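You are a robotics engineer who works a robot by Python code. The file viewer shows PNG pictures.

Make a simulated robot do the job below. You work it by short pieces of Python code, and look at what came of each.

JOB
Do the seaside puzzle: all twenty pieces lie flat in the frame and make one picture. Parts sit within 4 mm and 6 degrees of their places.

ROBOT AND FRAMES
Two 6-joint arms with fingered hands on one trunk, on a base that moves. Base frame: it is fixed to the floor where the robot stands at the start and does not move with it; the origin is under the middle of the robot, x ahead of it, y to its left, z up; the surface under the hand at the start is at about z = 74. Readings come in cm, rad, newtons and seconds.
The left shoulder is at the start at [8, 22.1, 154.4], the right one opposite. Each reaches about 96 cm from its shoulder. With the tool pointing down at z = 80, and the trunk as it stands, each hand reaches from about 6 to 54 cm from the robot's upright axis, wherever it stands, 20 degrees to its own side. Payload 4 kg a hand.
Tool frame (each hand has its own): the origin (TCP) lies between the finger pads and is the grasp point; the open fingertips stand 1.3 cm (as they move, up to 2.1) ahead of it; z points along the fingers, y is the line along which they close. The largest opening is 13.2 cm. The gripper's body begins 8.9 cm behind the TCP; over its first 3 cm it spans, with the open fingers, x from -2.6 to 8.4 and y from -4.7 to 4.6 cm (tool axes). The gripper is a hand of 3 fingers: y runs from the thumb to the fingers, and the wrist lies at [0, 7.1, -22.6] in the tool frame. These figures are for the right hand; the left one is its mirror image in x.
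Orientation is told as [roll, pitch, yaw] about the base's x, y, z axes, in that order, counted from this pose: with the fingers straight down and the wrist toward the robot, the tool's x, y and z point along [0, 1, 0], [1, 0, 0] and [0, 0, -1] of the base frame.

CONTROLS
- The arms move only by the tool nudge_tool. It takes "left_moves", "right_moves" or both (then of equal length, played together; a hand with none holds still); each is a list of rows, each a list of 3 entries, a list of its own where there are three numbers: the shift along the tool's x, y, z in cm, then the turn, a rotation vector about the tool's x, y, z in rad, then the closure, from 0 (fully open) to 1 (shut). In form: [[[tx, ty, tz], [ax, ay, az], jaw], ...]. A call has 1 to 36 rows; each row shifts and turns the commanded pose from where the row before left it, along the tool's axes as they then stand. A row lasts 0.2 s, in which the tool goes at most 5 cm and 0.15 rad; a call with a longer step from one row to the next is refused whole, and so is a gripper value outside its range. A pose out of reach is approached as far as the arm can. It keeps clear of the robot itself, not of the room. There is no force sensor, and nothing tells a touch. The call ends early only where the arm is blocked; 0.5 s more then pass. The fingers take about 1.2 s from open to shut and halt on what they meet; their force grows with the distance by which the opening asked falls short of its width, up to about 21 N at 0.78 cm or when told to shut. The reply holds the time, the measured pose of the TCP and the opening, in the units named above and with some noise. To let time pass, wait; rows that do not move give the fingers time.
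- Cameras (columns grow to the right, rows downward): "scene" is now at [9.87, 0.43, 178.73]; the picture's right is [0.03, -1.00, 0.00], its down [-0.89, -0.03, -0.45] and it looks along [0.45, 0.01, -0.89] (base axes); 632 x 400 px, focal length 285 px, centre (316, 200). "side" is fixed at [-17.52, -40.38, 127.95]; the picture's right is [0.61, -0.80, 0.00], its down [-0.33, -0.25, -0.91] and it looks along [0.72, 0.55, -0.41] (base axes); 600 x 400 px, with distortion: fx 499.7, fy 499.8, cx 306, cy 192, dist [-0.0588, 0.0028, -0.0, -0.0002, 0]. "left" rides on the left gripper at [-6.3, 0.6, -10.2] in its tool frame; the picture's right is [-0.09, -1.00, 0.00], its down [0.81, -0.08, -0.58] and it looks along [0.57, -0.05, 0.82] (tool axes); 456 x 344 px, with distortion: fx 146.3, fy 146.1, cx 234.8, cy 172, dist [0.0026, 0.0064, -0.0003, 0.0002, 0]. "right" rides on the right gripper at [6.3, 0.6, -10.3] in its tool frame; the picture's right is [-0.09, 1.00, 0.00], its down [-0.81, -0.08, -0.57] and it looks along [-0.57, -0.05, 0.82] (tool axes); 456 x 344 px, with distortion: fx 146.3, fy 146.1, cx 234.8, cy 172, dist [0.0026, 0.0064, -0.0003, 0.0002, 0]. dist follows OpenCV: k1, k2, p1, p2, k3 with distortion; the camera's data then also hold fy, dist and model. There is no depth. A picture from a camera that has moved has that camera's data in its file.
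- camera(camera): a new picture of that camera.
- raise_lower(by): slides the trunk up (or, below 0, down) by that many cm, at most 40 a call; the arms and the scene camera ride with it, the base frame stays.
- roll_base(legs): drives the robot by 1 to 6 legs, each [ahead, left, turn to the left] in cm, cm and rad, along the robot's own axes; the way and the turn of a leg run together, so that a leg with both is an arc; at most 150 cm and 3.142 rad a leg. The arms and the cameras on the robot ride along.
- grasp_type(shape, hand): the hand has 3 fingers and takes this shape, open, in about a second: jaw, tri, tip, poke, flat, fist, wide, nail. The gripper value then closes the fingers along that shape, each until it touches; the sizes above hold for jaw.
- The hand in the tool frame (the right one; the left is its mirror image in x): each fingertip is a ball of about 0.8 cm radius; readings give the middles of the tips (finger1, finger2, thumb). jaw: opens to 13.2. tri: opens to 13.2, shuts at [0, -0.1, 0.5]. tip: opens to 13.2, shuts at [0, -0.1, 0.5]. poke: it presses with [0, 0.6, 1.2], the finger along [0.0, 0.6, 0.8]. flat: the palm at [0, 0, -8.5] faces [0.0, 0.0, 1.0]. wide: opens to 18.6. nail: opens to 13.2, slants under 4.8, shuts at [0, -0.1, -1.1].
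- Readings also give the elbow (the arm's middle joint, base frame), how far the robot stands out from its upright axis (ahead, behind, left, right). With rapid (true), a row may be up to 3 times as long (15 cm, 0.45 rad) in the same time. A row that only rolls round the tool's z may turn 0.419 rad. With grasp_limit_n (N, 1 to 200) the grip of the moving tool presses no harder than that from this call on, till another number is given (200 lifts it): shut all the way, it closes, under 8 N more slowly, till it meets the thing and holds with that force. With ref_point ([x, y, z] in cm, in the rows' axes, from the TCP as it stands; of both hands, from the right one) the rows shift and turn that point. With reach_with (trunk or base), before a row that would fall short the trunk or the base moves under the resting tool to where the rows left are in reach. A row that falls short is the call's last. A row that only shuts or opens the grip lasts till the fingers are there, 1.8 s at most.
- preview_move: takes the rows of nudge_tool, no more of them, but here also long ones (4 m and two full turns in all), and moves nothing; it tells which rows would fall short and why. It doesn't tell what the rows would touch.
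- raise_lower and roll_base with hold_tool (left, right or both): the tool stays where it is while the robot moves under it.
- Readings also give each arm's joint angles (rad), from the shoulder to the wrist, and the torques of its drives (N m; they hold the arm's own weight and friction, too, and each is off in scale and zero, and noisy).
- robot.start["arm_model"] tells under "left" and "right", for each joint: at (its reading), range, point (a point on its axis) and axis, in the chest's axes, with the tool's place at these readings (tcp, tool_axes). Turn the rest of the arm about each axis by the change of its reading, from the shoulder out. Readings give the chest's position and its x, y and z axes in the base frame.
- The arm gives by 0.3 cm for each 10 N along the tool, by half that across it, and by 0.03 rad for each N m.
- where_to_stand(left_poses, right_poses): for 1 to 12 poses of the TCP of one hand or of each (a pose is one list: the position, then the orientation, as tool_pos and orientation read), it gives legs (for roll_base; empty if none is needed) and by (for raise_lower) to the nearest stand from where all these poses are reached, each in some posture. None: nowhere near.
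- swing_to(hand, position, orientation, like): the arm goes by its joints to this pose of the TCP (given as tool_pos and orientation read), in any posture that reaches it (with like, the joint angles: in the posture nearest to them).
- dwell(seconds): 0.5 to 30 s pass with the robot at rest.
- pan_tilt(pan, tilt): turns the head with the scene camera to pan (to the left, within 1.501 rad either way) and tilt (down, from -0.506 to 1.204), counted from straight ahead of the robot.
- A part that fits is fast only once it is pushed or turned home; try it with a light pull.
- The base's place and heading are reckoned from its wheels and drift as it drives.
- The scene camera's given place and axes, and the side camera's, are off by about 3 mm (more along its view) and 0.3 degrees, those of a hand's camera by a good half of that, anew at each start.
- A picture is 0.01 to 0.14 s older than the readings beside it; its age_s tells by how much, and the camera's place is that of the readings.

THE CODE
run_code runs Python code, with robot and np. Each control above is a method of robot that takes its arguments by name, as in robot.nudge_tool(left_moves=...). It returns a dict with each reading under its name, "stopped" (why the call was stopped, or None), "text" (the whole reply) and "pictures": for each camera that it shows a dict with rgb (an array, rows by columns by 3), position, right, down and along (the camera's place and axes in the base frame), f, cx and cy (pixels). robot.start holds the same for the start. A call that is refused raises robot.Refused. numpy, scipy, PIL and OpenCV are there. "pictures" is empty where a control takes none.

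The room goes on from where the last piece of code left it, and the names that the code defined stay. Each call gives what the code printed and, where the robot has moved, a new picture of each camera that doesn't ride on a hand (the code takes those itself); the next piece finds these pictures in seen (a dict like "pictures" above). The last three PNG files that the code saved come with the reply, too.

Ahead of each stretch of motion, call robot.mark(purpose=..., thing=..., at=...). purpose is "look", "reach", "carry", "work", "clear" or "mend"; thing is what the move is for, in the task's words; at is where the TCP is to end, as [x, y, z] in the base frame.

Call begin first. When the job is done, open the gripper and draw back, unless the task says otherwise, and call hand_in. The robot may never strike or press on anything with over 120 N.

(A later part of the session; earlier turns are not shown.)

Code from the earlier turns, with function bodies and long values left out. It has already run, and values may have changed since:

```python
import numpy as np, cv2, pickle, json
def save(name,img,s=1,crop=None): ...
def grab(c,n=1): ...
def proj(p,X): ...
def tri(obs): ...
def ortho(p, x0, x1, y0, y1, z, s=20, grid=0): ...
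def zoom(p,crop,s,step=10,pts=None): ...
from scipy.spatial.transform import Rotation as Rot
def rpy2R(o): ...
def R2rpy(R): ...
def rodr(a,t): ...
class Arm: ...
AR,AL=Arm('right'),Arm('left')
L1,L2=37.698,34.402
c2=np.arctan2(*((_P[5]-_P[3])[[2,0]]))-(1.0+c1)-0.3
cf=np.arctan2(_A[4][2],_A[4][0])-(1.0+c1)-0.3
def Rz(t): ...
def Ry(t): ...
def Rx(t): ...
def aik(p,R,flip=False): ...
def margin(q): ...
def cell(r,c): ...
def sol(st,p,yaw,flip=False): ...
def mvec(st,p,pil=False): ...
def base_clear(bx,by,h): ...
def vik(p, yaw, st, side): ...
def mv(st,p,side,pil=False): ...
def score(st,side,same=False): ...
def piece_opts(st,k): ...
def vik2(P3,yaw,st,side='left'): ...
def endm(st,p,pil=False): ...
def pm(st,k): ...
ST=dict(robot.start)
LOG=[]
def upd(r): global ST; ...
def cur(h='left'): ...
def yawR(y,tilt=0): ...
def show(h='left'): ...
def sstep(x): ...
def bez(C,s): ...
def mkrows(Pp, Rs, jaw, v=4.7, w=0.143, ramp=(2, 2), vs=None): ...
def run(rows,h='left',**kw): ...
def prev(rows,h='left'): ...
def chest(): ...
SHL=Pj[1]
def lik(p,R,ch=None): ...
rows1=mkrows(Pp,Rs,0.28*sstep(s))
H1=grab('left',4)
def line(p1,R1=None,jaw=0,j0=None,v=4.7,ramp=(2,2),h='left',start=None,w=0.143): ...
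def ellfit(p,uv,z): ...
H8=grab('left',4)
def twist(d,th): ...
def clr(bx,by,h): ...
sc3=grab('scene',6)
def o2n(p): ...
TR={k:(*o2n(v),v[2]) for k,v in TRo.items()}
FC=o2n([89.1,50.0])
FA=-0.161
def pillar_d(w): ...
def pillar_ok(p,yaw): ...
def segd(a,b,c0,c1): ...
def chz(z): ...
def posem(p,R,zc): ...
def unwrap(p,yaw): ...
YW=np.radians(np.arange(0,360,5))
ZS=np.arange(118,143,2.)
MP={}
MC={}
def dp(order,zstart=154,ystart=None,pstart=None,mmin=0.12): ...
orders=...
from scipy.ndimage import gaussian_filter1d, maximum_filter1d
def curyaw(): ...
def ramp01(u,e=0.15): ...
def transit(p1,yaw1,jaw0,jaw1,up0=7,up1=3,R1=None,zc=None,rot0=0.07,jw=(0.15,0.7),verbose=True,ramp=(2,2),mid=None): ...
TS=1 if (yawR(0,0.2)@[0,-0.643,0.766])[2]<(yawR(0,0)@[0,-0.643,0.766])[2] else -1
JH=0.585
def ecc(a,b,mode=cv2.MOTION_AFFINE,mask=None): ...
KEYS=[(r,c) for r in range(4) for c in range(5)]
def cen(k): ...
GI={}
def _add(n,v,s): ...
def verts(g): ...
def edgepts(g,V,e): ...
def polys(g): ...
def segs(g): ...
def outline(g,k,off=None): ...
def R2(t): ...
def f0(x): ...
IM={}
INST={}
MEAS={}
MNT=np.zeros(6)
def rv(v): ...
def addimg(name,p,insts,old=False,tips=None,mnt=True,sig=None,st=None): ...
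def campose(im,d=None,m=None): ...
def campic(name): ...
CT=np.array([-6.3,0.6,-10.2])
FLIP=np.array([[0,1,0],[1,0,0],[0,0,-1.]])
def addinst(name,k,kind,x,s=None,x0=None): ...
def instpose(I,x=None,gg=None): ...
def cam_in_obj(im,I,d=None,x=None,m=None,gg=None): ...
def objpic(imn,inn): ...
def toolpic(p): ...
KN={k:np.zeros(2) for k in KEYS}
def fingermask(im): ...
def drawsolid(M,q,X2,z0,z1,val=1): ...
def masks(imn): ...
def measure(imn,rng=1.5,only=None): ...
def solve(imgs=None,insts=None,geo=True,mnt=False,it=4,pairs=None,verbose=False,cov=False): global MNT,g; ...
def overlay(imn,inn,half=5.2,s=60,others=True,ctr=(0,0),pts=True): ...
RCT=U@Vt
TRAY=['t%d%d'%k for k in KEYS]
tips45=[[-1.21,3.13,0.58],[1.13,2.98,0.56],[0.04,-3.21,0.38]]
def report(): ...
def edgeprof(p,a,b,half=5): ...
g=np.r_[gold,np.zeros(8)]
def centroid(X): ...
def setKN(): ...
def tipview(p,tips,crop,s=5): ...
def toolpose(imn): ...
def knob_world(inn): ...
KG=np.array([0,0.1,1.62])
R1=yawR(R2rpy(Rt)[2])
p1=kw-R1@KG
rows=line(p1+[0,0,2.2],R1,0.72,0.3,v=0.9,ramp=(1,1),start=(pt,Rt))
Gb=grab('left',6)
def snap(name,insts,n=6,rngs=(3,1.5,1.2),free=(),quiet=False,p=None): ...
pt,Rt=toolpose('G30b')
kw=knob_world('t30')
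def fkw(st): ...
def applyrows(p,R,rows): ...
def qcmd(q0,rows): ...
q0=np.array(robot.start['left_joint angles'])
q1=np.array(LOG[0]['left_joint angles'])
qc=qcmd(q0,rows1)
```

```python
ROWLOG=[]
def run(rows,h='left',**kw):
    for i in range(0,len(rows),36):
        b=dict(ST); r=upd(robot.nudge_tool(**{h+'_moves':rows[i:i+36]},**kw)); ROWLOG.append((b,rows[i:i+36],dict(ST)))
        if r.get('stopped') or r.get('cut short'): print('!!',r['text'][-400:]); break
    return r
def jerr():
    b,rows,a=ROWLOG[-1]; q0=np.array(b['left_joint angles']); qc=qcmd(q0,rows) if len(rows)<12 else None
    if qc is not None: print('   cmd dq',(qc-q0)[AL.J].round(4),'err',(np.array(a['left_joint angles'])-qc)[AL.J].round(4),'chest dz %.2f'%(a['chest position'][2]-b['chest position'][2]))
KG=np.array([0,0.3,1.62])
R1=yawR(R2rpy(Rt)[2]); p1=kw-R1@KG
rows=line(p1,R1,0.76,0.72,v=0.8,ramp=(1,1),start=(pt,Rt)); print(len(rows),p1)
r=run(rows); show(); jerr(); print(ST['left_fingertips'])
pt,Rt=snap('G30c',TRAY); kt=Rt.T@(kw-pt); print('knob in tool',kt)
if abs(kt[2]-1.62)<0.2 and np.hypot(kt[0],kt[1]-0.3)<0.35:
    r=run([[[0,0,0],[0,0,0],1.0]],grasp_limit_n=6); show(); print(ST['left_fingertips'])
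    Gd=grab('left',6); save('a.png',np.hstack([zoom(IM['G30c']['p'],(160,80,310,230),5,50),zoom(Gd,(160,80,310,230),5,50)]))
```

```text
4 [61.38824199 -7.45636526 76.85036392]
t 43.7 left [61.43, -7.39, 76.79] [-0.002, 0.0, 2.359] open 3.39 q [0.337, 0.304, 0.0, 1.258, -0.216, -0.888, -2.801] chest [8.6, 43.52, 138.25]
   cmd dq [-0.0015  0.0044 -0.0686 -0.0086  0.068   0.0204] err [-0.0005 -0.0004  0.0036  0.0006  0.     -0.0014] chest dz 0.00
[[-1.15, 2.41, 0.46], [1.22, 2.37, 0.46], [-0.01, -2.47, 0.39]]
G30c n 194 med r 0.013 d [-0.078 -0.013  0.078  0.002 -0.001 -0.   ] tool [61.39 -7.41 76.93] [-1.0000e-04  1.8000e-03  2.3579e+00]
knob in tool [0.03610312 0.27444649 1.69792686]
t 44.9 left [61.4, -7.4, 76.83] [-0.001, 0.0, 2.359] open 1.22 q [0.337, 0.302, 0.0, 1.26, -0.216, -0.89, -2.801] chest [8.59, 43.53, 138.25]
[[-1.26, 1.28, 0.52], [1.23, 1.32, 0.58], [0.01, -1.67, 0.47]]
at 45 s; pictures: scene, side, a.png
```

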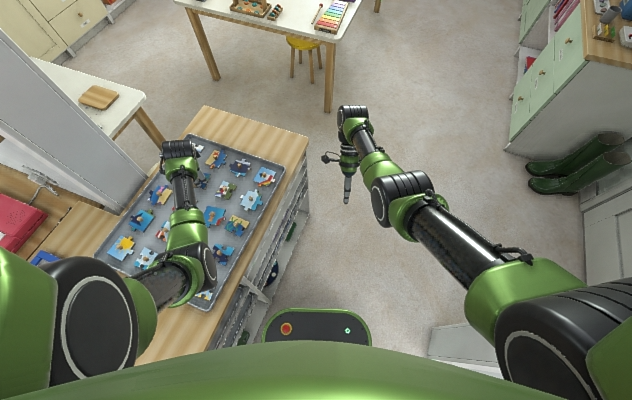

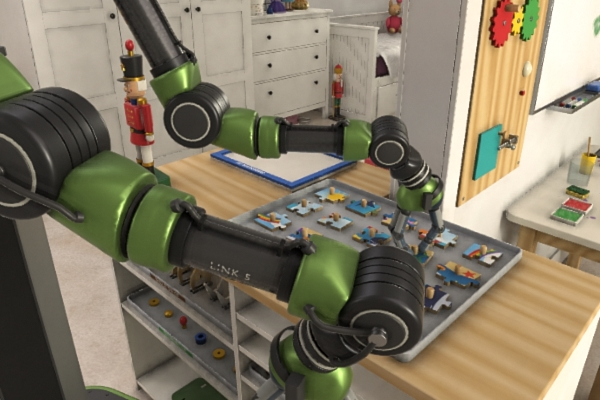

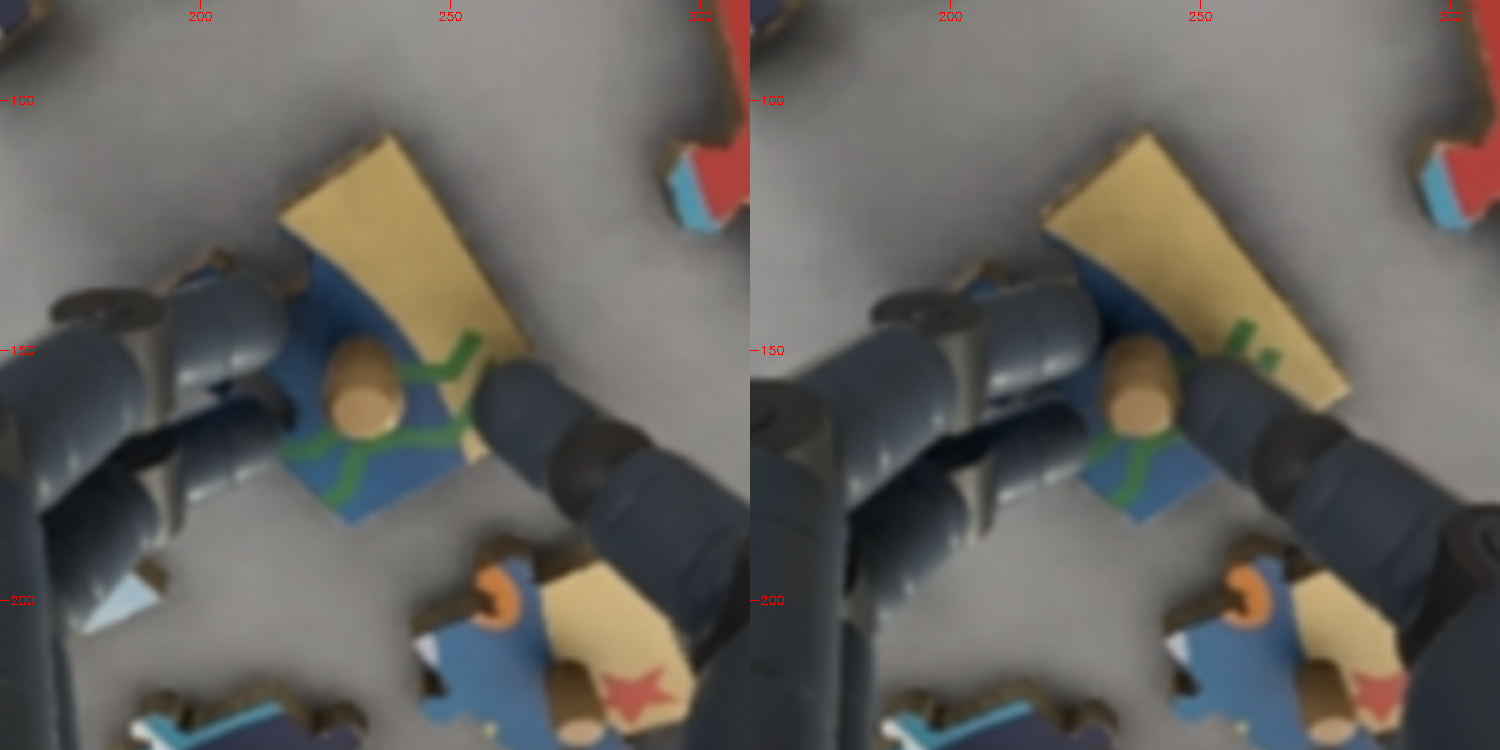

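```python
FPOLY=np.array([(11,-3),(8,-9),(2,-11),(-14,-8),(-25,-10),(-36,-6),(-50,9),(-75,8),(-100,20),(-115,125),(-25,125),(-28,70),(-24,61),(-9,45),(-7,39),(8,31),(11,24),(9,14),(10.5,5)])
TPOLY=np.array([(-11,-1),(-7,-8),(0,-11),(7,-8),(16,1),(26,1),(33,9),(46,19),(56,17),(75,22),(88,45),(88,110),(20,110),(24,55),(28,45),(6,29),(1,18),(-9,8)])
def fingermask(im):
    M=np.zeros(im['f32'].shape[:2],np.uint8)
    if im['tips'] is None: return M
    if isinstance(im['tips'],str): M[126:,:175]=1; M[126:,305:]=1; M[250:]=1; return M
    T=np.array(im['tips'],float); T[:,0]=[-1.22,1.22,0]; T[:,2]=[.5,.5,.42]; c=proj(toolpic(im['p']),T)
    cv2.fillPoly(M,[np.round(FPOLY+c[0]).astype(np.int32)],1); cv2.fillPoly(M,[np.round(TPOLY+c[2]).astype(np.int32)],1); cv2.circle(M,(int(round(c[1,0])),int(round(c[1,1]))),10,1,-1)
    M[255:]=1; return M
def handinit(k,pt,Rt,inn):
    Ro,to=instpose(INST[inn]); Rh=FLIP@Rt.T@Ro; th=FLIP@Rt.T@(to-pt); yaw=np.arctan2(Rh[1,0],Rh[0,0]); v=Rot.from_matrix(Rh@Rz(-yaw)).as_rotvec()
    return np.array([*th,v[0],v[1],yaw])
def handpose(inn):
    Rh,th=instpose(INST[inn]); return FLIP@Rh,FLIP@th     # piece in tool axes
def handinfo(inn):
    Rh,th=handpose(inn); x=INST[inn]['x']; return 'knob in tool %s tilt(deg) %s yaw %.1f'%((th+Rh@np.r_[KN[INST[inn]['k']],0]).round(2),np.degrees(x[3:5]).round(1),np.degrees(x[5]))
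x=handinit((3,0),pt,Rt,'t30'); x[0]-=0.33
addinst('h30',(3,0),'hand',x,s=[1,1,.1,.04,.04,1])
TRAY.remove('t30')
pt2,Rt2=snap('G30d',TRAY+['h30'],p=Gd,rngs=(4,3,2,1.2,1.2),free=['h30']); print(handinfo('h30'),np.degrees(x[5]))
print(solve(imgs=[],insts=['h30'],geo=False,pairs=[('G30d','h30')],cov=True)['h30'].round(4),len(MEAS[('G30d','h30')]['r']))
M,_=masks('G30d'); v=Gd['rgb'].copy(); v[M>0]=v[M>0]//2+[100,0,0]; save('a.png',v[60:260,100:380],4); save('b.png',overlay('G30d','h30',s=90))
```

```text
G30d n 181 med r 0.012 d [-0.071 -0.008  0.059  0.002 -0.     0.   ] tool [61.36 -7.42 76.94] [5.000e-04 1.800e-03 2.358e+00]
knob in tool [-0.04 -0.19  1.73] tilt(deg) [-0.7  0.1] yaw 46.2 40.804034669853685
[0.0264 0.0368 0.0866 0.0228 0.0351 0.0087] 13
at 45 s; pictures: a.png, b.png
```

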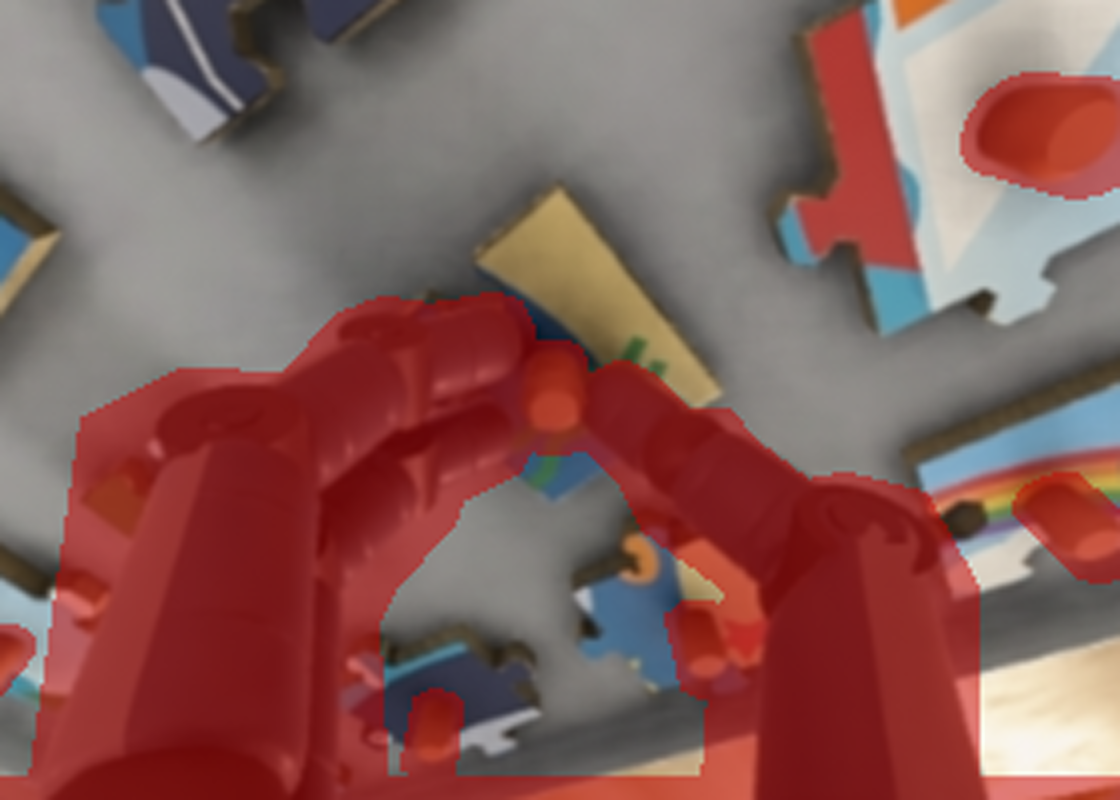

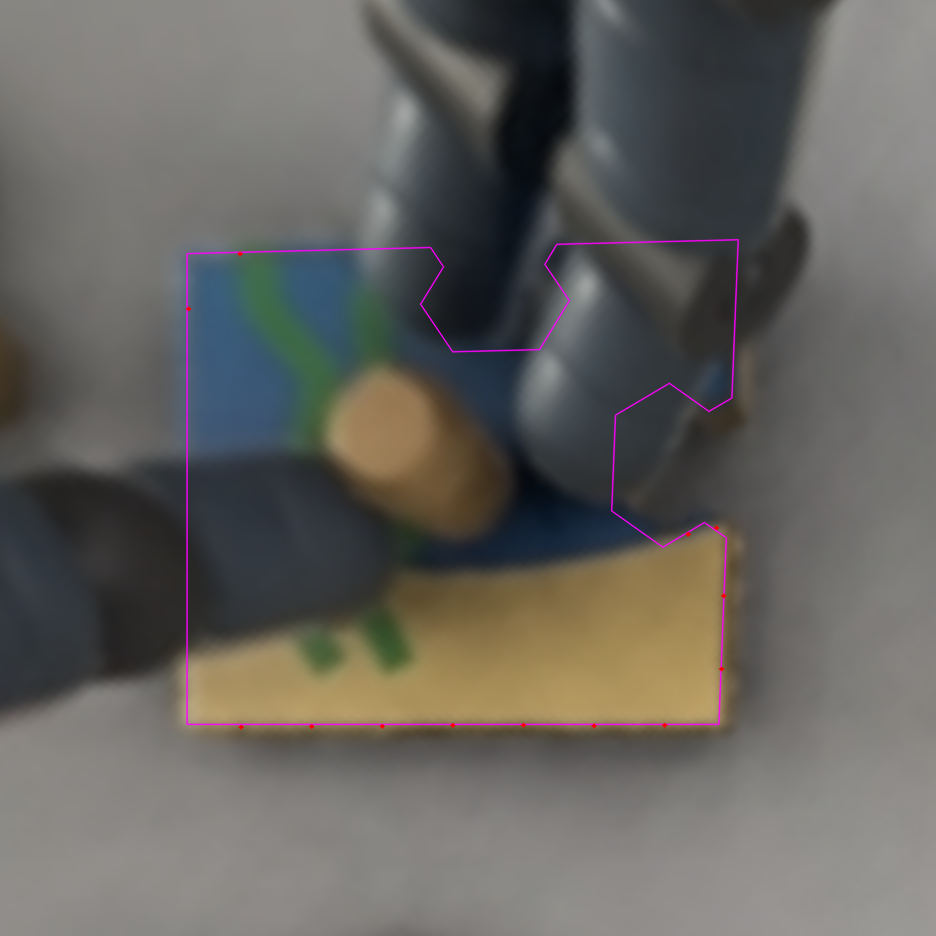

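```python
addinst('F','F','frame',[FC[0],FC[1],0,0,0,FA],s=[5,5,.001,.0005,.0005,1])
ALL=['t%d%d'%k for k in KEYS]
addimg('H1',H1,ALL+['F'],old=True,tips=[[-1.23,5.51,0.65],[1.23,5.53,0.63],[0.05,-5.63,0.47]])
xm=np.zeros((344,456),np.uint8); cv2.fillPoly(xm,[np.array([(200,45),(270,45),(268,125),(255,148),(215,148),(200,110)])],1); IM['H1']['xmask']=xm
addimg('H8',H8,ALL+['F'],old=True,tips=tips45)
for rng in (3,2,1.2,1.2):
    for a in ('H1','H8'): measure(a,rng)
    solve(imgs=['H1','H8'],insts=['F'],geo=False,pairs=[k for k in MEAS if k[0] in('H1','H8')])
for i in range(2):
    for a in IM: measure(a,1.2)
    sd_=solve(geo=True,mnt=True,verbose=True,cov=True)
report(); print({n:round(float(sd_['g'][i]),3) for n,i in GI.items() if isinstance(n,str)}); setKN()
print(INST['F']['x'].round(3),sd_['F'].round(3),[(a,len(MEAS.get((a,'F'),{'r':[]})['r']),IM[a]['d'].round(3)) for a in('H1','H8')])
save('a.png',overlay('H1','F',half=20,s=25))
```

```text
n 2169 median |z| 0.40 last step 0.0018
n 2162 median |z| 0.41 last step 0.0017
{'W': 30.802, 'H': 23.098, 'gap': 0.146, 'w0': 0.681, 'w1': 0.489, 'h1': 0.301, 'w2': 0.766, 'h2': 0.722, 'w3': 0.458, 'h3': 1.198, 'FW': 30.879, 'FH': 23.106, 'rim': 2.03, 'hr': 0.705, 'zt': 75.234, 'zf': 75.747, 'zp': 0.0, 'be0': 0.049, 'be1': 0.237, 'be2': 0.163, 'be3': 0.041, 'be4': -0.182, 'be5': -0.113, 'be6': -0.042, 'be7': 0.156}
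mount [-0.0447  0.0688 -0.168  -0.0028 -0.0008  0.0006]
{'W': 0.085, 'H': 0.064, 'gap': 0.011, 'w0': 0.006, 'w1': 0.01, 'h1': 0.006, 'w2': 0.012, 'h2': 0.006, 'w3': 0.015, 'h3': 0.005, 'FW': 0.398, 'FH': 0.995, 'rim': 0.233, 'hr': 0.196, 'zt': 0.116, 'zf': 0.478, 'zp': 0.5, 'be0': 0.046, 'be1': 0.046, 'be2': 0.097, 'be3': 0.033, 'be4': 0.1, 'be5': 0.065, 'be6': 0.262, 'be7': 0.254}
[89.12  46.434  0.    -0.     0.    -0.154] [0.564 0.212 0.001 0.    0.    0.006] [('H1', 34, array([-0.341, -0.17 ,  0.068,  0.   ,  0.001,  0.003])), ('H8', 12, array([-0.127, -0.24 , -0.083,  0.002,  0.001,  0.001]))]
at 45 s; pictures: a.png
```

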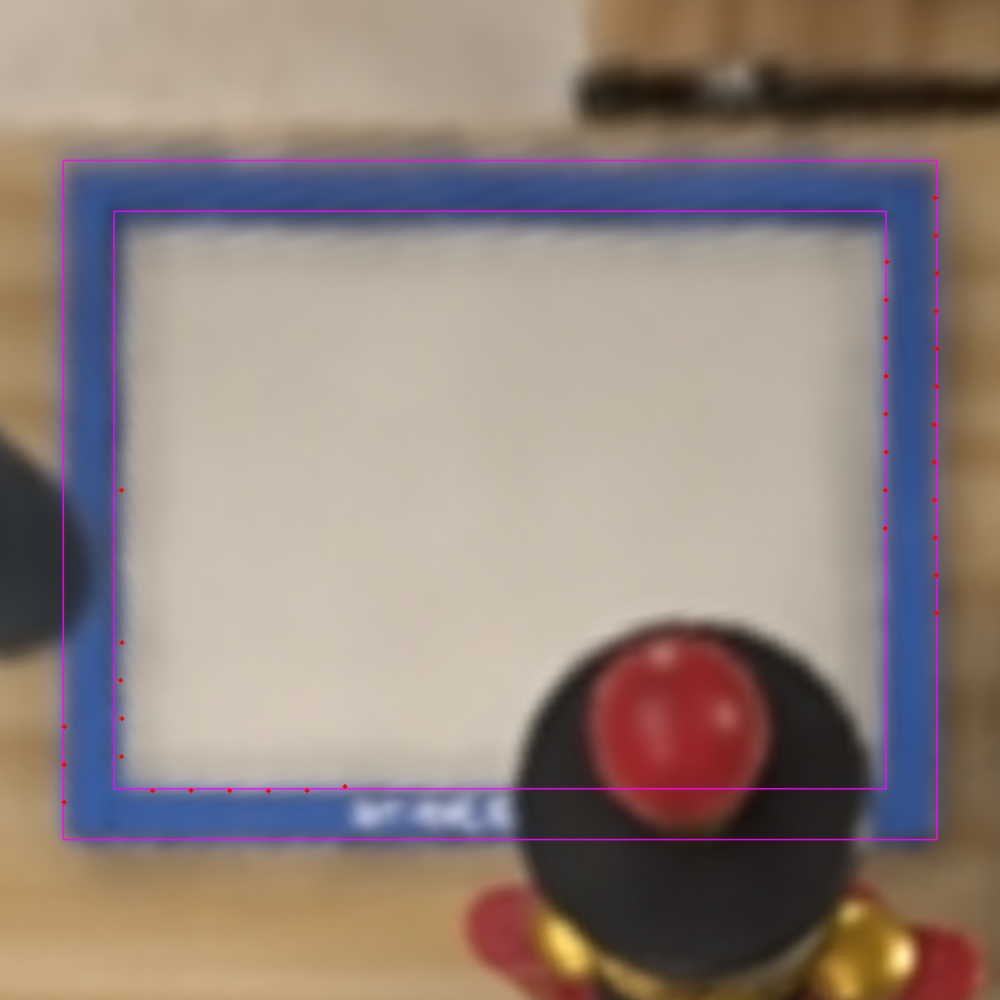

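```python
def framepose(): 
    x=INST['F']['x']; return Rz(x[5]),np.array([x[0],x[1],g[GI['zf']]+g[GI['zp']]])
def target_tool(k,hin,dz=0,off=(0,0,0)):
    RF,tF=framepose(); Rp=RF@Rz(off[2]); tp=tF+RF@np.r_[cen(k)+np.array(off[:2]),dz]
    Rh,th=handpose(hin); Rt=Rp@Rh.T; return tp-Rt@th,Rt
INST['h30']['x0'][3:5]=handinit((3,0),pt2,Rt2,'t30')[3:5]; INST['h30']['x0'][2]=handinit((3,0),pt2,Rt2,'t30')[2]; INST['h30']['s']=np.array([1,1,.03,.008,.008,1])
solve(imgs=[],insts=['h30'],geo=False,pairs=[('G30d','h30')]); print(handinfo('h30'))
p1,R1=target_tool((3,0),'h30',7.0); print(p1,R2rpy(R1))
robot.mark(purpose='carry',thing='bottom-left corner piece to its place in the frame',at=(p1-[0,0,7]).round(1).tolist())
rows,inf=transit(p1,R2rpy(R1)[2],1,1,up0=8,up1=1.0,R1=R1); t=prev(rows); print(t)
```

```text
knob in tool [-0.08 -0.18  1.71] tilt(deg) [-0.1 -0.1] yaw 46.3
[82.45317774 59.85659932 84.45855995] [ 0.00182861  0.00188755 -0.96289371]
transit: 24 rows, yaw -225->-55, tilt 0.00, min margin 0.14 (at 38/40), jump 0.08, pillar 9.9, zmax 85.2
every row is in reach
left fingertips at the last pose, as now bent (base frame): [[82.3, 58.0, 83.7], [84.2, 59.4, 83.6], [81.5, 61.1, 83.8]]
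at 45 s; pictures: scene, side
```

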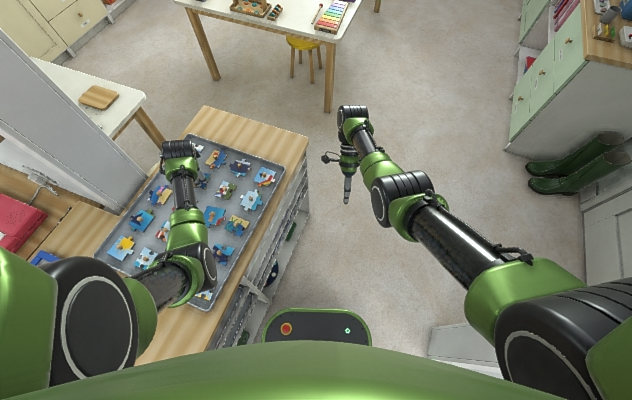

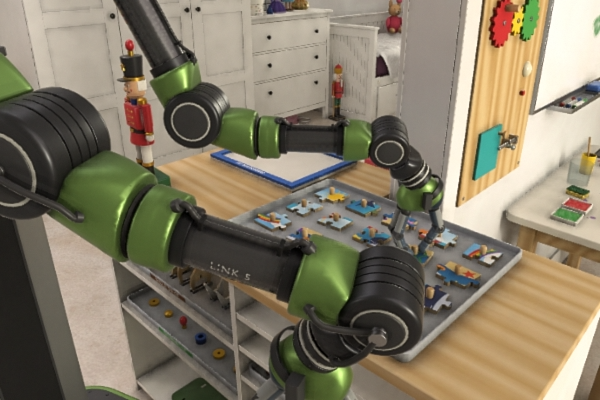

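```python
r=run(rows); show(); print(ST['left_fingertips'],ST['left_elbow'])
pt,Rt=snap('P30a',['F','h30'],rngs=(5,3,2),free=['F']); print(INST['F']['x'].round(3))
save('a.png',zoom(IM['P30a']['p'],(0,0,456,260),3,50)); save('b.png',overlay('P30a','F',half=14,s=36,ctr=(-2,6)))
```

```text
t 50.2 left [82.3, 59.82, 84.2] [-0.002, -0.003, -0.97] open 0.0 q [1.634, 0.522, 0.0, 1.138, -0.677, -1.862, -1.354] chest [8.66, 43.65, 138.29]
[[-1.16, 0.19, 0.51], [1.2, 0.27, 0.44], [0.05, -0.56, 0.3]] [52.98, 45.45, 107.73]
P30a n 30 med r 0.023 d [ 0.    -0.     0.031 -0.001 -0.001  0.   ] tool [82.42 59.94 84.31] [ 1.000e-04 -4.000e-04 -9.707e-01]
[89.454 46.734 -0.    -0.     0.    -0.154]
at 50 s; pictures: scene, side, a.png, b.png
```

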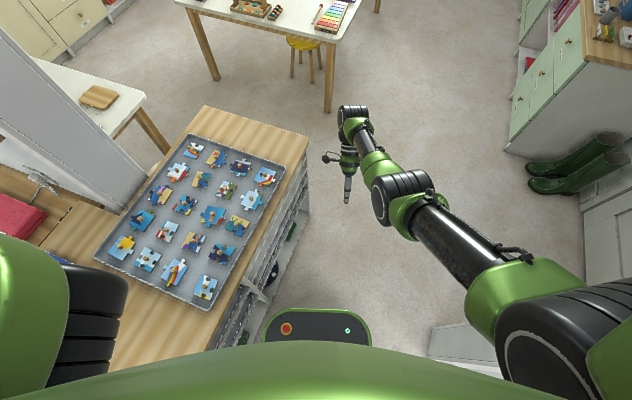

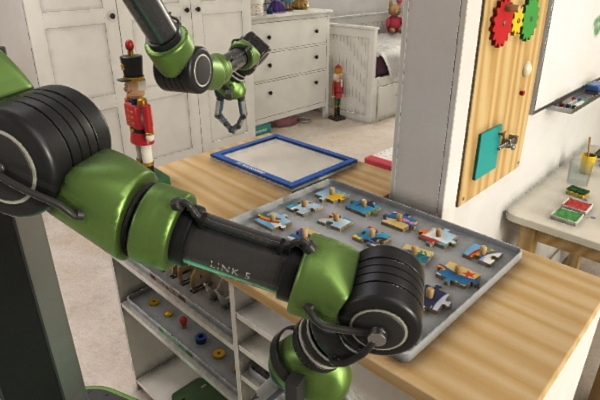

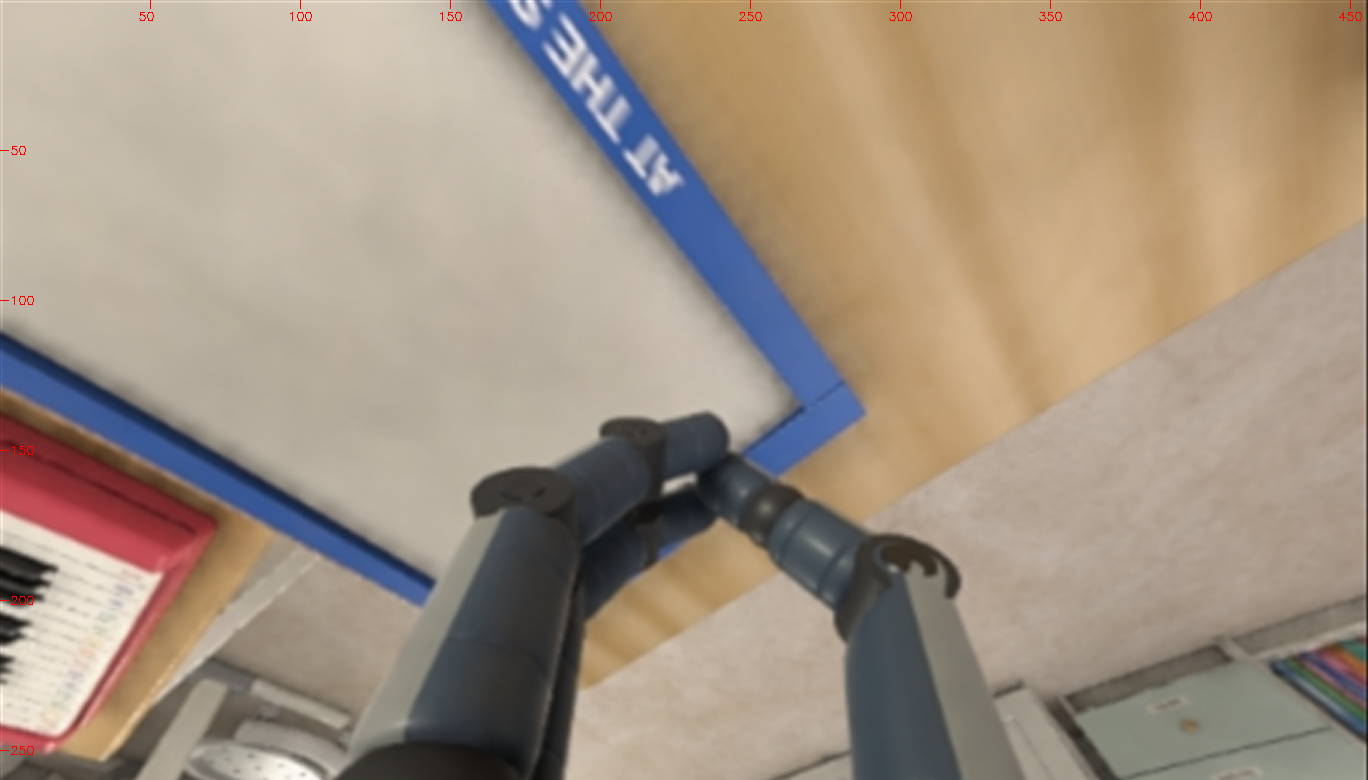

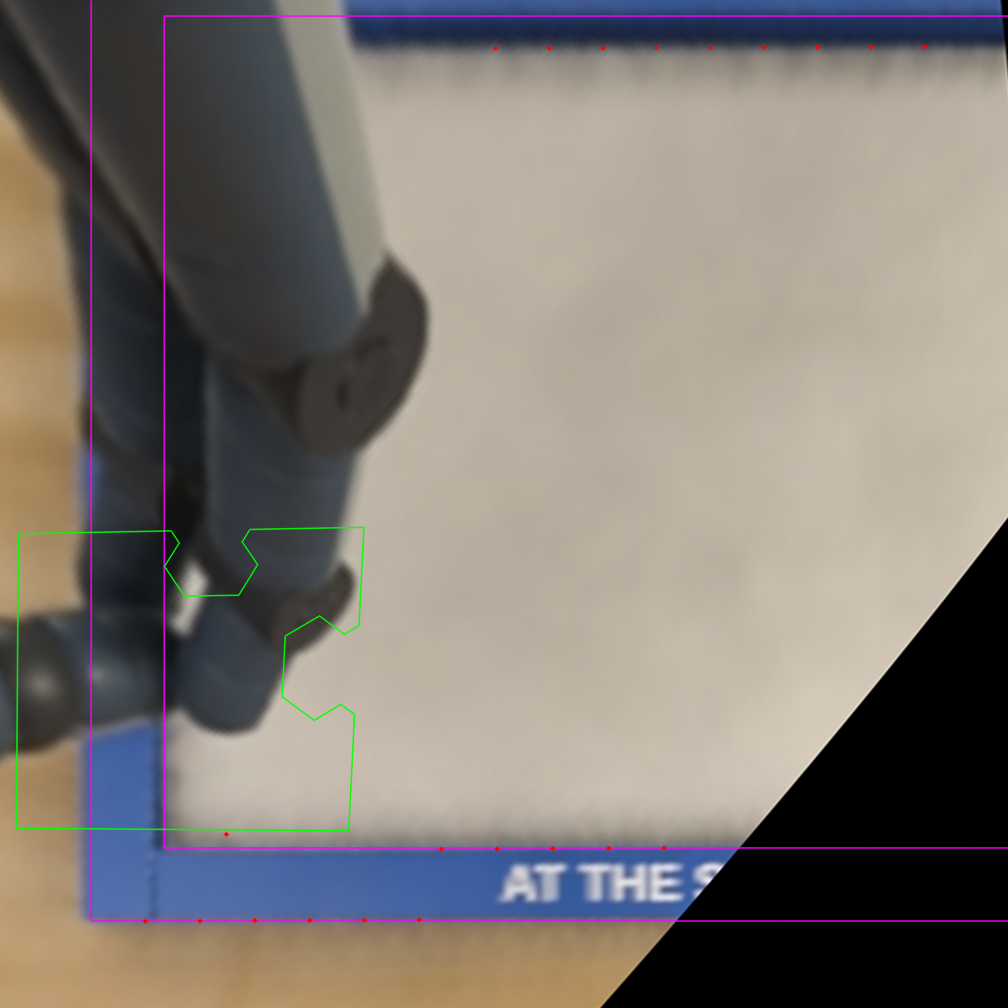

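```python
for l in LOG[-5:]: print(l['t'],l['left_opening'],l['left_joint torques'])
IM['P30a']['insts']=['F']; MEAS.pop(('P30a','h30'),None)
IM['G30d']['insts'].remove('h30'); MEAS.pop(('G30d','h30'),None); del INST['h30']
for rng in (4,2,1.2):
    measure('P30a',rng); solve(imgs=['P30a'],insts=['F'],geo=False,pairs=[('P30a','F')])
for i in range(2):
    for a in ('H1','H8','P30a'): measure(a,2)
    sd_=solve(geo=True,mnt=True,verbose=True,cov=True)
report(); print(INST['F']['x'].round(3))
FC=INST['F']['x'][:2].copy(); FA=INST['F']['x'][5]; FU=np.array([np.cos(FA),np.sin(FA)]); FL=np.array([-np.sin(FA),np.cos(FA)])
s3=grab('scene',6); save('a.png',np.hstack([ortho(sc3,52,72,-18,2,75.2,30),ortho(s3,52,72,-18,2,75.2,30)]))
p,Rc=cur(); b=dp(orders['D'][:6],138,curyaw(),p[:2],mmin=0.14)
for t in b[4]: print('   ',[v if isinstance(v,tuple) else float(v) for v in t])
```

```text
40.7 13.22 [-0.39, 13.77, -0.24, 7.6, -0.19, 0.52, 0.02]
42.3 4.26 [-0.33, 13.58, -0.13, 7.9, -0.21, 0.5, 0.01]
43.7 3.39 [-0.79, 13.22, -0.08, 7.43, -0.19, 0.4, 0.1]
44.9 1.22 [-0.41, 13.55, -0.25, 7.24, -0.1, 0.34, -0.02]
50.2 0.0 [-0.04, 17.18, -0.16, 6.89, -0.48, -0.2, 0.05]
n 2177 median |z| 0.41 last step 0.0016
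n 2187 median |z| 0.41 last step 0.0016
{'W': 30.836, 'H': 23.127, 'gap': 0.144, 'w0': 0.681, 'w1': 0.488, 'h1': 0.301, 'w2': 0.765, 'h2': 0.722, 'w3': 0.458, 'h3': 1.198, 'FW': 31.164, 'FH': 23.263, 'rim': 2.005, 'hr': 0.776, 'zt': 75.241, 'zf': 75.594, 'zp': 0.0, 'be0': 0.04, 'be1': 0.24, 'be2': 0.167, 'be3': 0.039, 'be4': -0.184, 'be5': -0.112, 'be6': -0.045, 'be7': 0.128}
mount [-7.610e-02 -6.720e-02 -3.103e-01 -2.300e-03 -2.000e-04  5.000e-04]
[89.386 46.758 -0.    -0.    -0.    -0.151]
    [(3, 0), 105.0, 138.0, -75.0, 138.0, 0.25, 0.24]
    [(3, 1), 100.0, 138.0, -80.0, 138.0, 0.26, 0.35]
    [(3, 2), 55.0, 138.0, -125.0, 138.0, 0.27, 0.44]
    [(3, 3), -145.0, 138.0, -145.0, 138.0, 0.35, 0.54]
    [(3, 4), -185.0, 138.0, 85.0, 138.0, 0.42, 0.25]
    [(2, 0), 75.0, 138.0, -105.0, 138.0, 0.65, 0.27]
at 50 s; pictures: a.png
```

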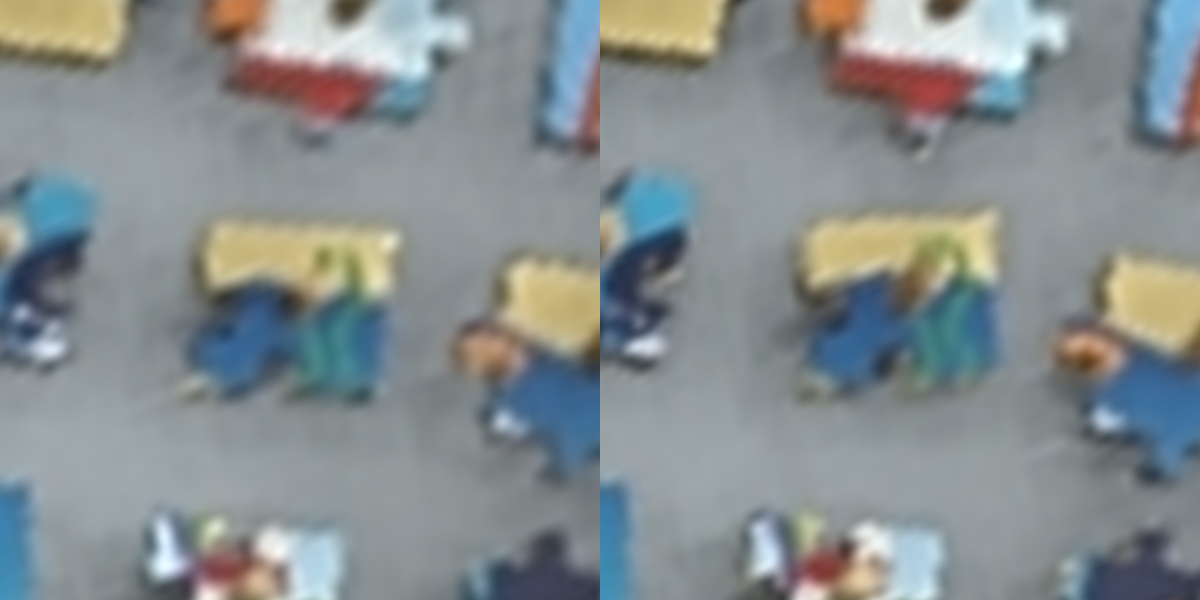

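```python
addinst('t30b',(3,0),'tray',INST['t30']['x']+[0.3,-0.33,0,0,0,0.095]); TRAY.append('t30b')
IM['G30d']['insts'].append('t30b')
for rng in (3,1.5): measure('G30d',rng); solve(imgs=['G30d'],insts=['t30b'],geo=False,pairs=[k for k in MEAS if k[0]=='G30d'])
kw=knob_world('t30b'); print(kw)
robot.mark(purpose='mend',thing='bottom-left corner piece, missed by the first grip',at=[float(kw[0]),float(kw[1]),77.1])
rows,inf=transit([kw[0],kw[1],81.3],np.radians(105),1,JH,up0=1,up1=4,rot0=0); t=prev(rows); print(t)
if t.startswith('every') and inf['m']>0.03:
    r=run(rows); show()
    pt,Rt=snap('G30e',TRAY,free=['t30b'],rngs=(4,2,1.2)); print(INST['t30b']['x'].round(3))
    sd_=solve(geo=True,mnt=True,verbose=True,cov=True); report(); setKN()
    save('a.png',overlay('G30e','t30b',half=12,s=40))
```

```text
[61.65520243 -7.29676689 75.24053431]
transit: 27 rows, yaw -56->105, tilt 0.66, min margin 0.02 (at 16/40), jump 0.19, pillar 7.5, zmax 87.9
every row is in reach
left fingertips at the last pose, as now bent (base frame): [[63.3, -7.0, 80.5], [61.0, -7.5, 80.5], [62.4, -8.1, 80.7]]
at 50 s; pictures: scene, side
```

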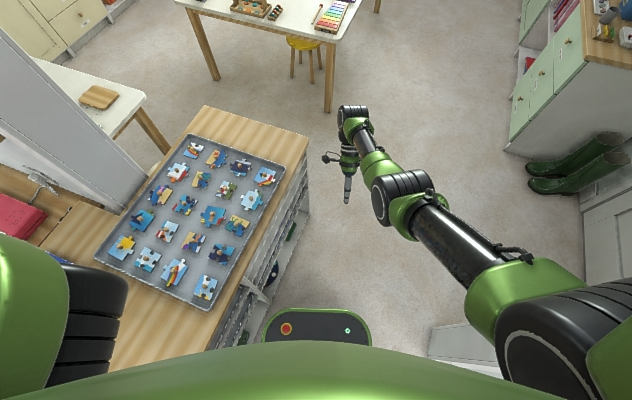

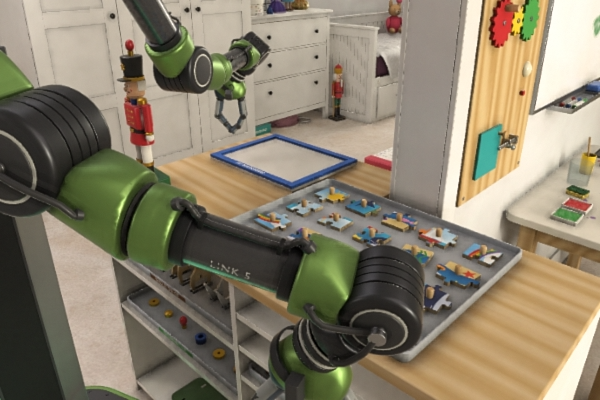

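```python
def vq(Pp,yy,tl,zc):
    # vectorised left-arm IK for tool = yawR(yy, TS*tl); returns q6, margin of the rest
    cp,cR=chz(zc); S=cp+cR@SHL; hd=np.arctan2(cR[1,0],cR[0,0])
    wr=7.063*np.cos(tl)-22.565*np.sin(tl); wz=22.565*np.cos(tl)+7.063*np.sin(tl)
    Wx=Pp[...,0]+wr*np.cos(yy)-S[0]; Wy=Pp[...,1]+wr*np.sin(yy)-S[1]; Wz=Pp[...,2]+wz-S[2]
    b=np.arctan2(Wy,Wx); hh=np.hypot(Wx,Wy); dd=np.hypot(hh,Wz)
    e=np.arccos(np.clip((dd*dd-L1*L1-L2*L2)/(2*L1*L2),-1,1)); a1=np.arctan2(Wz,hh)-np.arctan2(L2*np.sin(e),L1+L2*np.cos(e)); af=a1+e-c2+cf
    fr=-np.sin(0.698-tl); fz=-np.cos(0.698-tl)
    q6=np.arccos(fr*np.cos(yy-b)*np.cos(af)+fz*np.sin(af))
    m=np.minimum.reduce([1.8675-np.abs(b-hd),(71.5-dd)/10,2.565-(e-c2),(S[2]+L1*np.sin(a1)-87)/20])
    return q6,m,np.stack([Wx+S[0],Wy+S[1]],-1)
def pillar_dv(W):
    o=(W-[64.7,12.9])@R2(np.radians(2.8)).T+[66,15]
    return np.hypot(np.maximum(0,82.5+0.104*o[...,1]-o[...,0]),np.maximum(0,np.maximum(o[...,1]-15,-7-o[...,1])))
TLG=np.arange(0,0.8,0.02)
def plan_path(p0,y0,p1,y1,zc,up0,up1,rot0,n=120,fast=False):
    s=np.linspace(0,1,n); U=np.array([0,0,1.]); B=bez([p0,p0+up0*U,p0+up0*U,p1+up1*U,p1+up1*U,p1],s)
    cp,cR=chz(zc); S=cp+cR@SHL; rad=(p0+p1)[:2]/2-S[:2]; rad=np.r_[rad/np.linalg.norm(rad),0]; hp=bez([[0],[0],[0],[1],[1],[1]],s)[:,0]
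    f=ramp01((s-rot0)/(0.98-rot0)); best=None
    for lead in ((0,-0.25,0.25,-0.5,0.5) if not fast else (0,-0.4,0.4)):
        # lead>0: the travel waits while the hand turns
        u=np.clip((s-lead)/(1-lead),0,1) if lead>=0 else np.clip(s/(1+lead),0,1)
        h=bez([[0],[0],[0],[1],[1],[1]],u)[:,0]
        if lead<0: h=bez([[0],[0],[0],[1],[1],[1]],np.clip((s-0.06)/(0.94+lead),0,1))[:,0]
        if lead>0: h=bez([[0],[0],[0],[1],[1],[1]],np.clip((s-lead)/(0.95-lead),0,1))[:,0]
        for bulge in ((0,4,8,-4) if not fast else (0,6)):
            Pp=B.copy(); Pp[:,:2]=p0[:2]+h[:,None]*(p1-p0)[:2]; Pp+=np.outer(4*h*(1-h),rad*bulge); yy=y0+(y1-y0)*f
            q6,m,W=vq(Pp[:,None],yy[:,None],TLG[None],zc); ok=q6<2.007-0.08; need=np.where(ok.any(1),TLG[ok.argmax(1)],0.8); need[[0,-1]]=0; tl=need.copy()
            if need.max()>0:
                k=n//6+1; tl=gaussian_filter1d(maximum_filter1d(need,k),n/20,mode='nearest'); tl=np.maximum(tl*np.minimum(sstep(s/0.15),sstep((1-s)/0.12)),need)
            Pp[:,2]+=4.5*np.sin(tl); q6,m,W=vq(Pp,yy,tl,zc)
            pil=min((pillar_dv(W)-6.5).min(),(pillar_dv(Pp[:,:2])-9).min())
            T=np.maximum(np.linalg.norm(np.diff(Pp,axis=0),axis=1)/4.7,np.hypot(np.diff(yy),np.diff(tl))/0.143).sum()
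            c=T+25*tl.max()+0.15*abs(bulge)+100*max(0,0.08-m.min())+3*max(0,3-pil)+2*abs(lead)
            if best is None or c<best[0]: best=(c,Pp,yy,tl,f,lead,bulge)
            if c<T+0.01: return best
    return best
def transit(p1,yaw1,jaw0,jaw1,up0=7,up1=3,R1=None,rot0=0.07,jw=(0.15,0.7),verbose=True,ramp=(2,2),start=None):
    p0,Rc=cur() if start is None else start; y0=unwrap(p0,R2rpy(Rc)[2]); p1=np.array(p1,float); y1=unwrap(p1,yaw1); zc=ST['chest position'][2]
    c,Pp,yy,tl,f,lead,bulge=plan_path(p0,y0,p1,y1,zc,up0,up1,rot0); n=len(Pp); s=np.linspace(0,1,n)
    E0=Rot.from_matrix(yawR(y0).T@Rc).as_rotvec(); E1=np.zeros(3) if R1 is None else Rot.from_matrix(yawR(y1).T@R1).as_rotvec()
    Rs=[yawR(yy[i],TS*tl[i])@rv(E0*(1-f[i])+E1*f[i]) for i in range(n)]
    ms=[posem(Pp[i],Rs[i],zc) for i in range(0,n,3)]; m=min(x[0] for x in ms)
    qs=np.array([x[1] for x in ms if x[1] is not None]); jump=np.abs(np.diff(qs,axis=0)).max()
    pil=min(pillar_d(Pp[i]+Rs[i]@np.array(o))-rr for i in range(n) for o,rr in (([0,7.06,-22.6],6.5),([-6.3,0.6,-10],3),([0,0,-10],5)))
    away=np.minimum(np.linalg.norm(Pp[:,:2]-p0[:2],axis=1),np.linalg.norm(Pp[:,:2]-p1[:2],axis=1))>2.0
    zmin=(Pp[:,2]-4.5*np.sin(tl))[away].min() if away.any() else 99
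    rows=mkrows(Pp,Rs,jaw0+(jaw1-jaw0)*sstep((s-jw[0])/(jw[1]-jw[0])),ramp=ramp)
    if verbose: print('transit: %d rows, yaw %.0f->%.0f, tilt %.2f lead %.2f bulge %d, margin %.2f, jump %.2f, pillar %.1f, z %.1f..%.1f'%(len(rows),np.degrees(y0),np.degrees(y1),tl.max(),lead,bulge,m,jump,pil,zmin,Pp[:,2].max()))
    return rows,dict(m=m,jump=jump,pil=pil,zmin=zmin,ok=m>0.03 and jump<1 and pil>1.5)
for y in (105,75,45,-225,-215): rows,inf=transit([kw[0],kw[1],81.3],np.radians(y),1,JH,up0=1,up1=4,rot0=0)
```

```text
transit: 27 rows, yaw -56->105, tilt 0.66 lead 0.00 bulge 0, margin 0.02, jump 0.19, pillar 7.5, z 83.6..87.9
transit: 25 rows, yaw -56->75, tilt 0.66 lead 0.00 bulge 0, margin 0.01, jump 0.18, pillar 8.4, z 83.6..87.9
transit: 24 rows, yaw -56->45, tilt 0.66 lead 0.00 bulge 0, margin 0.01, jump 0.16, pillar 7.1, z 83.6..87.9
transit: 24 rows, yaw -56->-225, tilt 0.00 lead 0.00 bulge 0, margin 0.14, jump 0.08, pillar 9.8, z 83.6..85.1
transit: 23 rows, yaw -56->-215, tilt 0.00 lead 0.00 bulge 0, margin 0.14, jump 0.08, pillar 9.8, z 83.6..85.1
at 50 s; pictures: none, as the robot has not moved
```

```python
import inspect
_old_vq=vq
def plan_path(p0,y0,p1,y1,zc,up0,up1,rot0,n=120):
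    s=np.linspace(0,1,n); U=np.array([0,0,1.]); B=bez([p0,p0+up0*U,p0+up0*U,p1+up1*U,p1+up1*U,p1],s)
    cp,cR=chz(zc); S=cp+cR@SHL; rad=(p0+p1)[:2]/2-S[:2]; rad=np.r_[rad/np.linalg.norm(rad),0]
    f=ramp01((s-rot0)/(0.98-rot0)); best=None; H=lambda u: bez([[0],[0],[0],[1],[1],[1]],np.clip(u,0,1))[:,0]
    for lead in (0,-0.25,0.25):
        h=H(s) if lead==0 else H((s-0.06)/(0.94+lead)) if lead<0 else H((s-lead)/(0.95-lead))
        for bulge in (0,4,8,12,-4):
            Pp=B.copy(); Pp[:,:2]=p0[:2]+h[:,None]*(p1-p0)[:2]; Pp+=np.outer(4*h*(1-h),rad*bulge); yy=y0+(y1-y0)*f
            q6,m,W=vq(Pp[:,None]+np.outer(4.5*np.sin(TLG),U)[None],yy[:,None],TLG[None],zc); ok=q6<2.007-0.075; need=np.where(ok.any(1),TLG[ok.argmax(1)],0.8); need[[0,-1]]=0; tl=need.copy()
            if need.max()>0:
                tl=gaussian_filter1d(maximum_filter1d(need,n//8+1),n/22,mode='nearest'); tl=np.maximum(tl*np.minimum(sstep(s/0.15),sstep((1-s)/0.12)),need)
            Pp[:,2]+=4.5*np.sin(tl); q6,m,W=vq(Pp,yy,tl,zc)
            pil=min((pillar_dv(W)-6.5).min(),(pillar_dv(Pp[:,:2])-9).min())
            T=np.maximum(np.linalg.norm(np.diff(Pp,axis=0),axis=1)/4.7,np.hypot(np.diff(yy),np.diff(tl))/0.143).sum()
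            c=T+20*tl.max()+0.15*abs(bulge)+100*max(0,0.08-min(m.min(),2.007-q6.max()+0.02))+3*max(0,3-pil)+2*abs(lead)
            if best is None or c<best[0]: best=(c,Pp,yy,tl,f,lead,bulge)
            if c<T+0.01: return best
    return best
TIN={k:'t%d%d'%k for k in KEYS}; TIN[(3,0)]='t30b'
def kcell(k): RF,tF=framepose(); return (tF+RF@np.r_[cen(k)+KN[k],0])[:2]
def tables(ks):
    for k in ks:
        x,y=knob_world(TIN[k])[:2]; rot=np.degrees(INST['F']['x'][5]-INST[TIN[k]]['x'][5]); TR[k]=(x,y,rot); c=kcell(k)
        MP[k]=np.array([[min(posem([x,y,77.1],yawR(w),z)[0],posem([x,y,81.3],yawR(w),z)[0]) if pillar_ok((x,y,77),w) else -1 for z in ZS] for w in YW])
        MC[k]=np.array([[min(posem([*c,77.4],yawR(w+np.radians(rot)),z)[0],posem([*c,80.5],yawR(w+np.radians(rot)),z)[0]) for z in ZS] for w in YW])
def phi(p,u):
    cp,cR=chest(); S=cp+cR@SHL; return u-np.arctan2(p[1]-S[1],p[0]-S[0])
def dp(order,zstart,ystart,pstart,mmin=0.12,cross=12):
    prevS=[(0.,ystart,zstart,np.array(pstart),[],phi(pstart,ystart))]
    pen=lambda m: 40*max(0,0.25-m); zc=lambda a,b: 0 if a==b else 14+abs(a-b)*0.3
    for k in order:
        x,y,rot=TR[k]; c=kcell(k); P1=np.array([x,y]); new=[]
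        pc,py,pz,pf=[np.array([s[i] for s in prevS]) for i in (0,1,2,5)]; d0=np.linalg.norm(prevS[0][3]-P1)/4.7+3; d1=np.linalg.norm(c-P1)/4.7+3
        for i,w in enumerate(YW):
            if MP[k][i].max()<mmin or MC[k][i].max()<mmin: continue
            u1=unwrap(P1,w); u2=unwrap(c,w+np.radians(rot)); f1=phi(P1,u1); f2=phi(c,u2); cands=[]
            for j,z in enumerate(ZS):
                if MP[k][i,j]<mmin: continue
                cs=pc+np.maximum(d0,np.abs(py-u1)/0.143)+2*np.abs(py-u1)+np.where(np.abs(pz-z)<1,0,14+0.3*np.abs(pz-z))+cross*(pf*f1<0); a=cs.argmin()
                cands.append((cs[a]+pen(MP[k][i,j]),z,a,MP[k][i,j]))
            for j,z2 in enumerate(ZS):
                if MC[k][i,j]<mmin: continue
                b=min(cands,key=lambda t:t[0]+zc(t[1],z2))
                new.append((b[0]+zc(b[1],z2)+pen(MC[k][i,j])+max(d1,abs(u2-u1)/0.143)+2*abs(u2-u1)+cross*(f1*f2<0),u2,z2,c,prevS[b[2]][4]+[(k,int(round(np.degrees(u1))),int(b[1]),int(round(np.degrees(u2))),int(z2),float(round(b[3],2)),float(round(MC[k][i,j],2)))],f2))
        prevS=new
    return min(prevS,key=lambda s:s[0])
ZS=np.arange(118,147,2.); tables(KEYS)
p,Rc=cur()
orders['E']=[(3,c) for c in range(5)]+[(2,c) for c in (4,3,2,1,0)]+[(1,c) for c in (4,3,2,1,0)]+[(0,c) for c in range(5)]
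orders['F']=[(3,c) for c in range(5)]+[(2,c) for c in range(5)]+[(1,c) for c in (4,3,2,1,0)]+[(0,c) for c in range(5)]
for n in 'DEF':
    b=dp(orders[n],138,curyaw(),p[:2],mmin=0.13); print(n,round(b[0]))
    if n=='F':
        for t in b[4]: print('  ',t)
```

```text
D 1105
E 1106
F 1084
   ((3, 0), -220, 138, -50, 138, 0.27, 0.19)
   ((3, 1), 100, 138, -79, 138, 0.27, 0.34)
   ((3, 2), 50, 138, -133, 138, 0.23, 0.43)
   ((3, 3), -155, 138, -157, 138, 0.48, 0.32)
   ((3, 4), -185, 138, 88, 138, 0.42, 0.29)
   ((2, 0), 70, 138, -119, 138, 0.61, 0.25)
   ((2, 1), -140, 138, -137, 138, 0.25, 0.33)
   ((2, 2), 25, 138, -69, 138, 0.18, 0.25)
   ((2, 3), -185, 138, -99, 138, 0.45, 0.43)
   ((2, 4), -180, 138, -89, 138, 0.59, 0.27)
   ((1, 4), -160, 138, -161, 138, 0.3, 0.45)
   ((1, 3), -165, 138, -164, 138, 0.19, 0.26)
   ((1, 2), -180, 138, -92, 128, 0.45, 0.31)
   ((1, 1), -145, 128, -145, 128, 0.24, 0.34)
   ((1, 0), 70, 128, -113, 128, 0.18, 0.3)
   ((0, 0), -150, 128, -146, 128, 0.25, 0.19)
   ((0, 1), -150, 132, -155, 132, 0.16, 0.22)
   ((0, 2), 80, 132, -98, 120, 0.24, 0.31)
   ((0, 3), -185, 120, 83, 120, 0.23, 0.16)
   ((0, 4), 75, 124, 78, 124, 0.13, 0.13)
at 50 s; pictures: none, as the robot has not moved
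```

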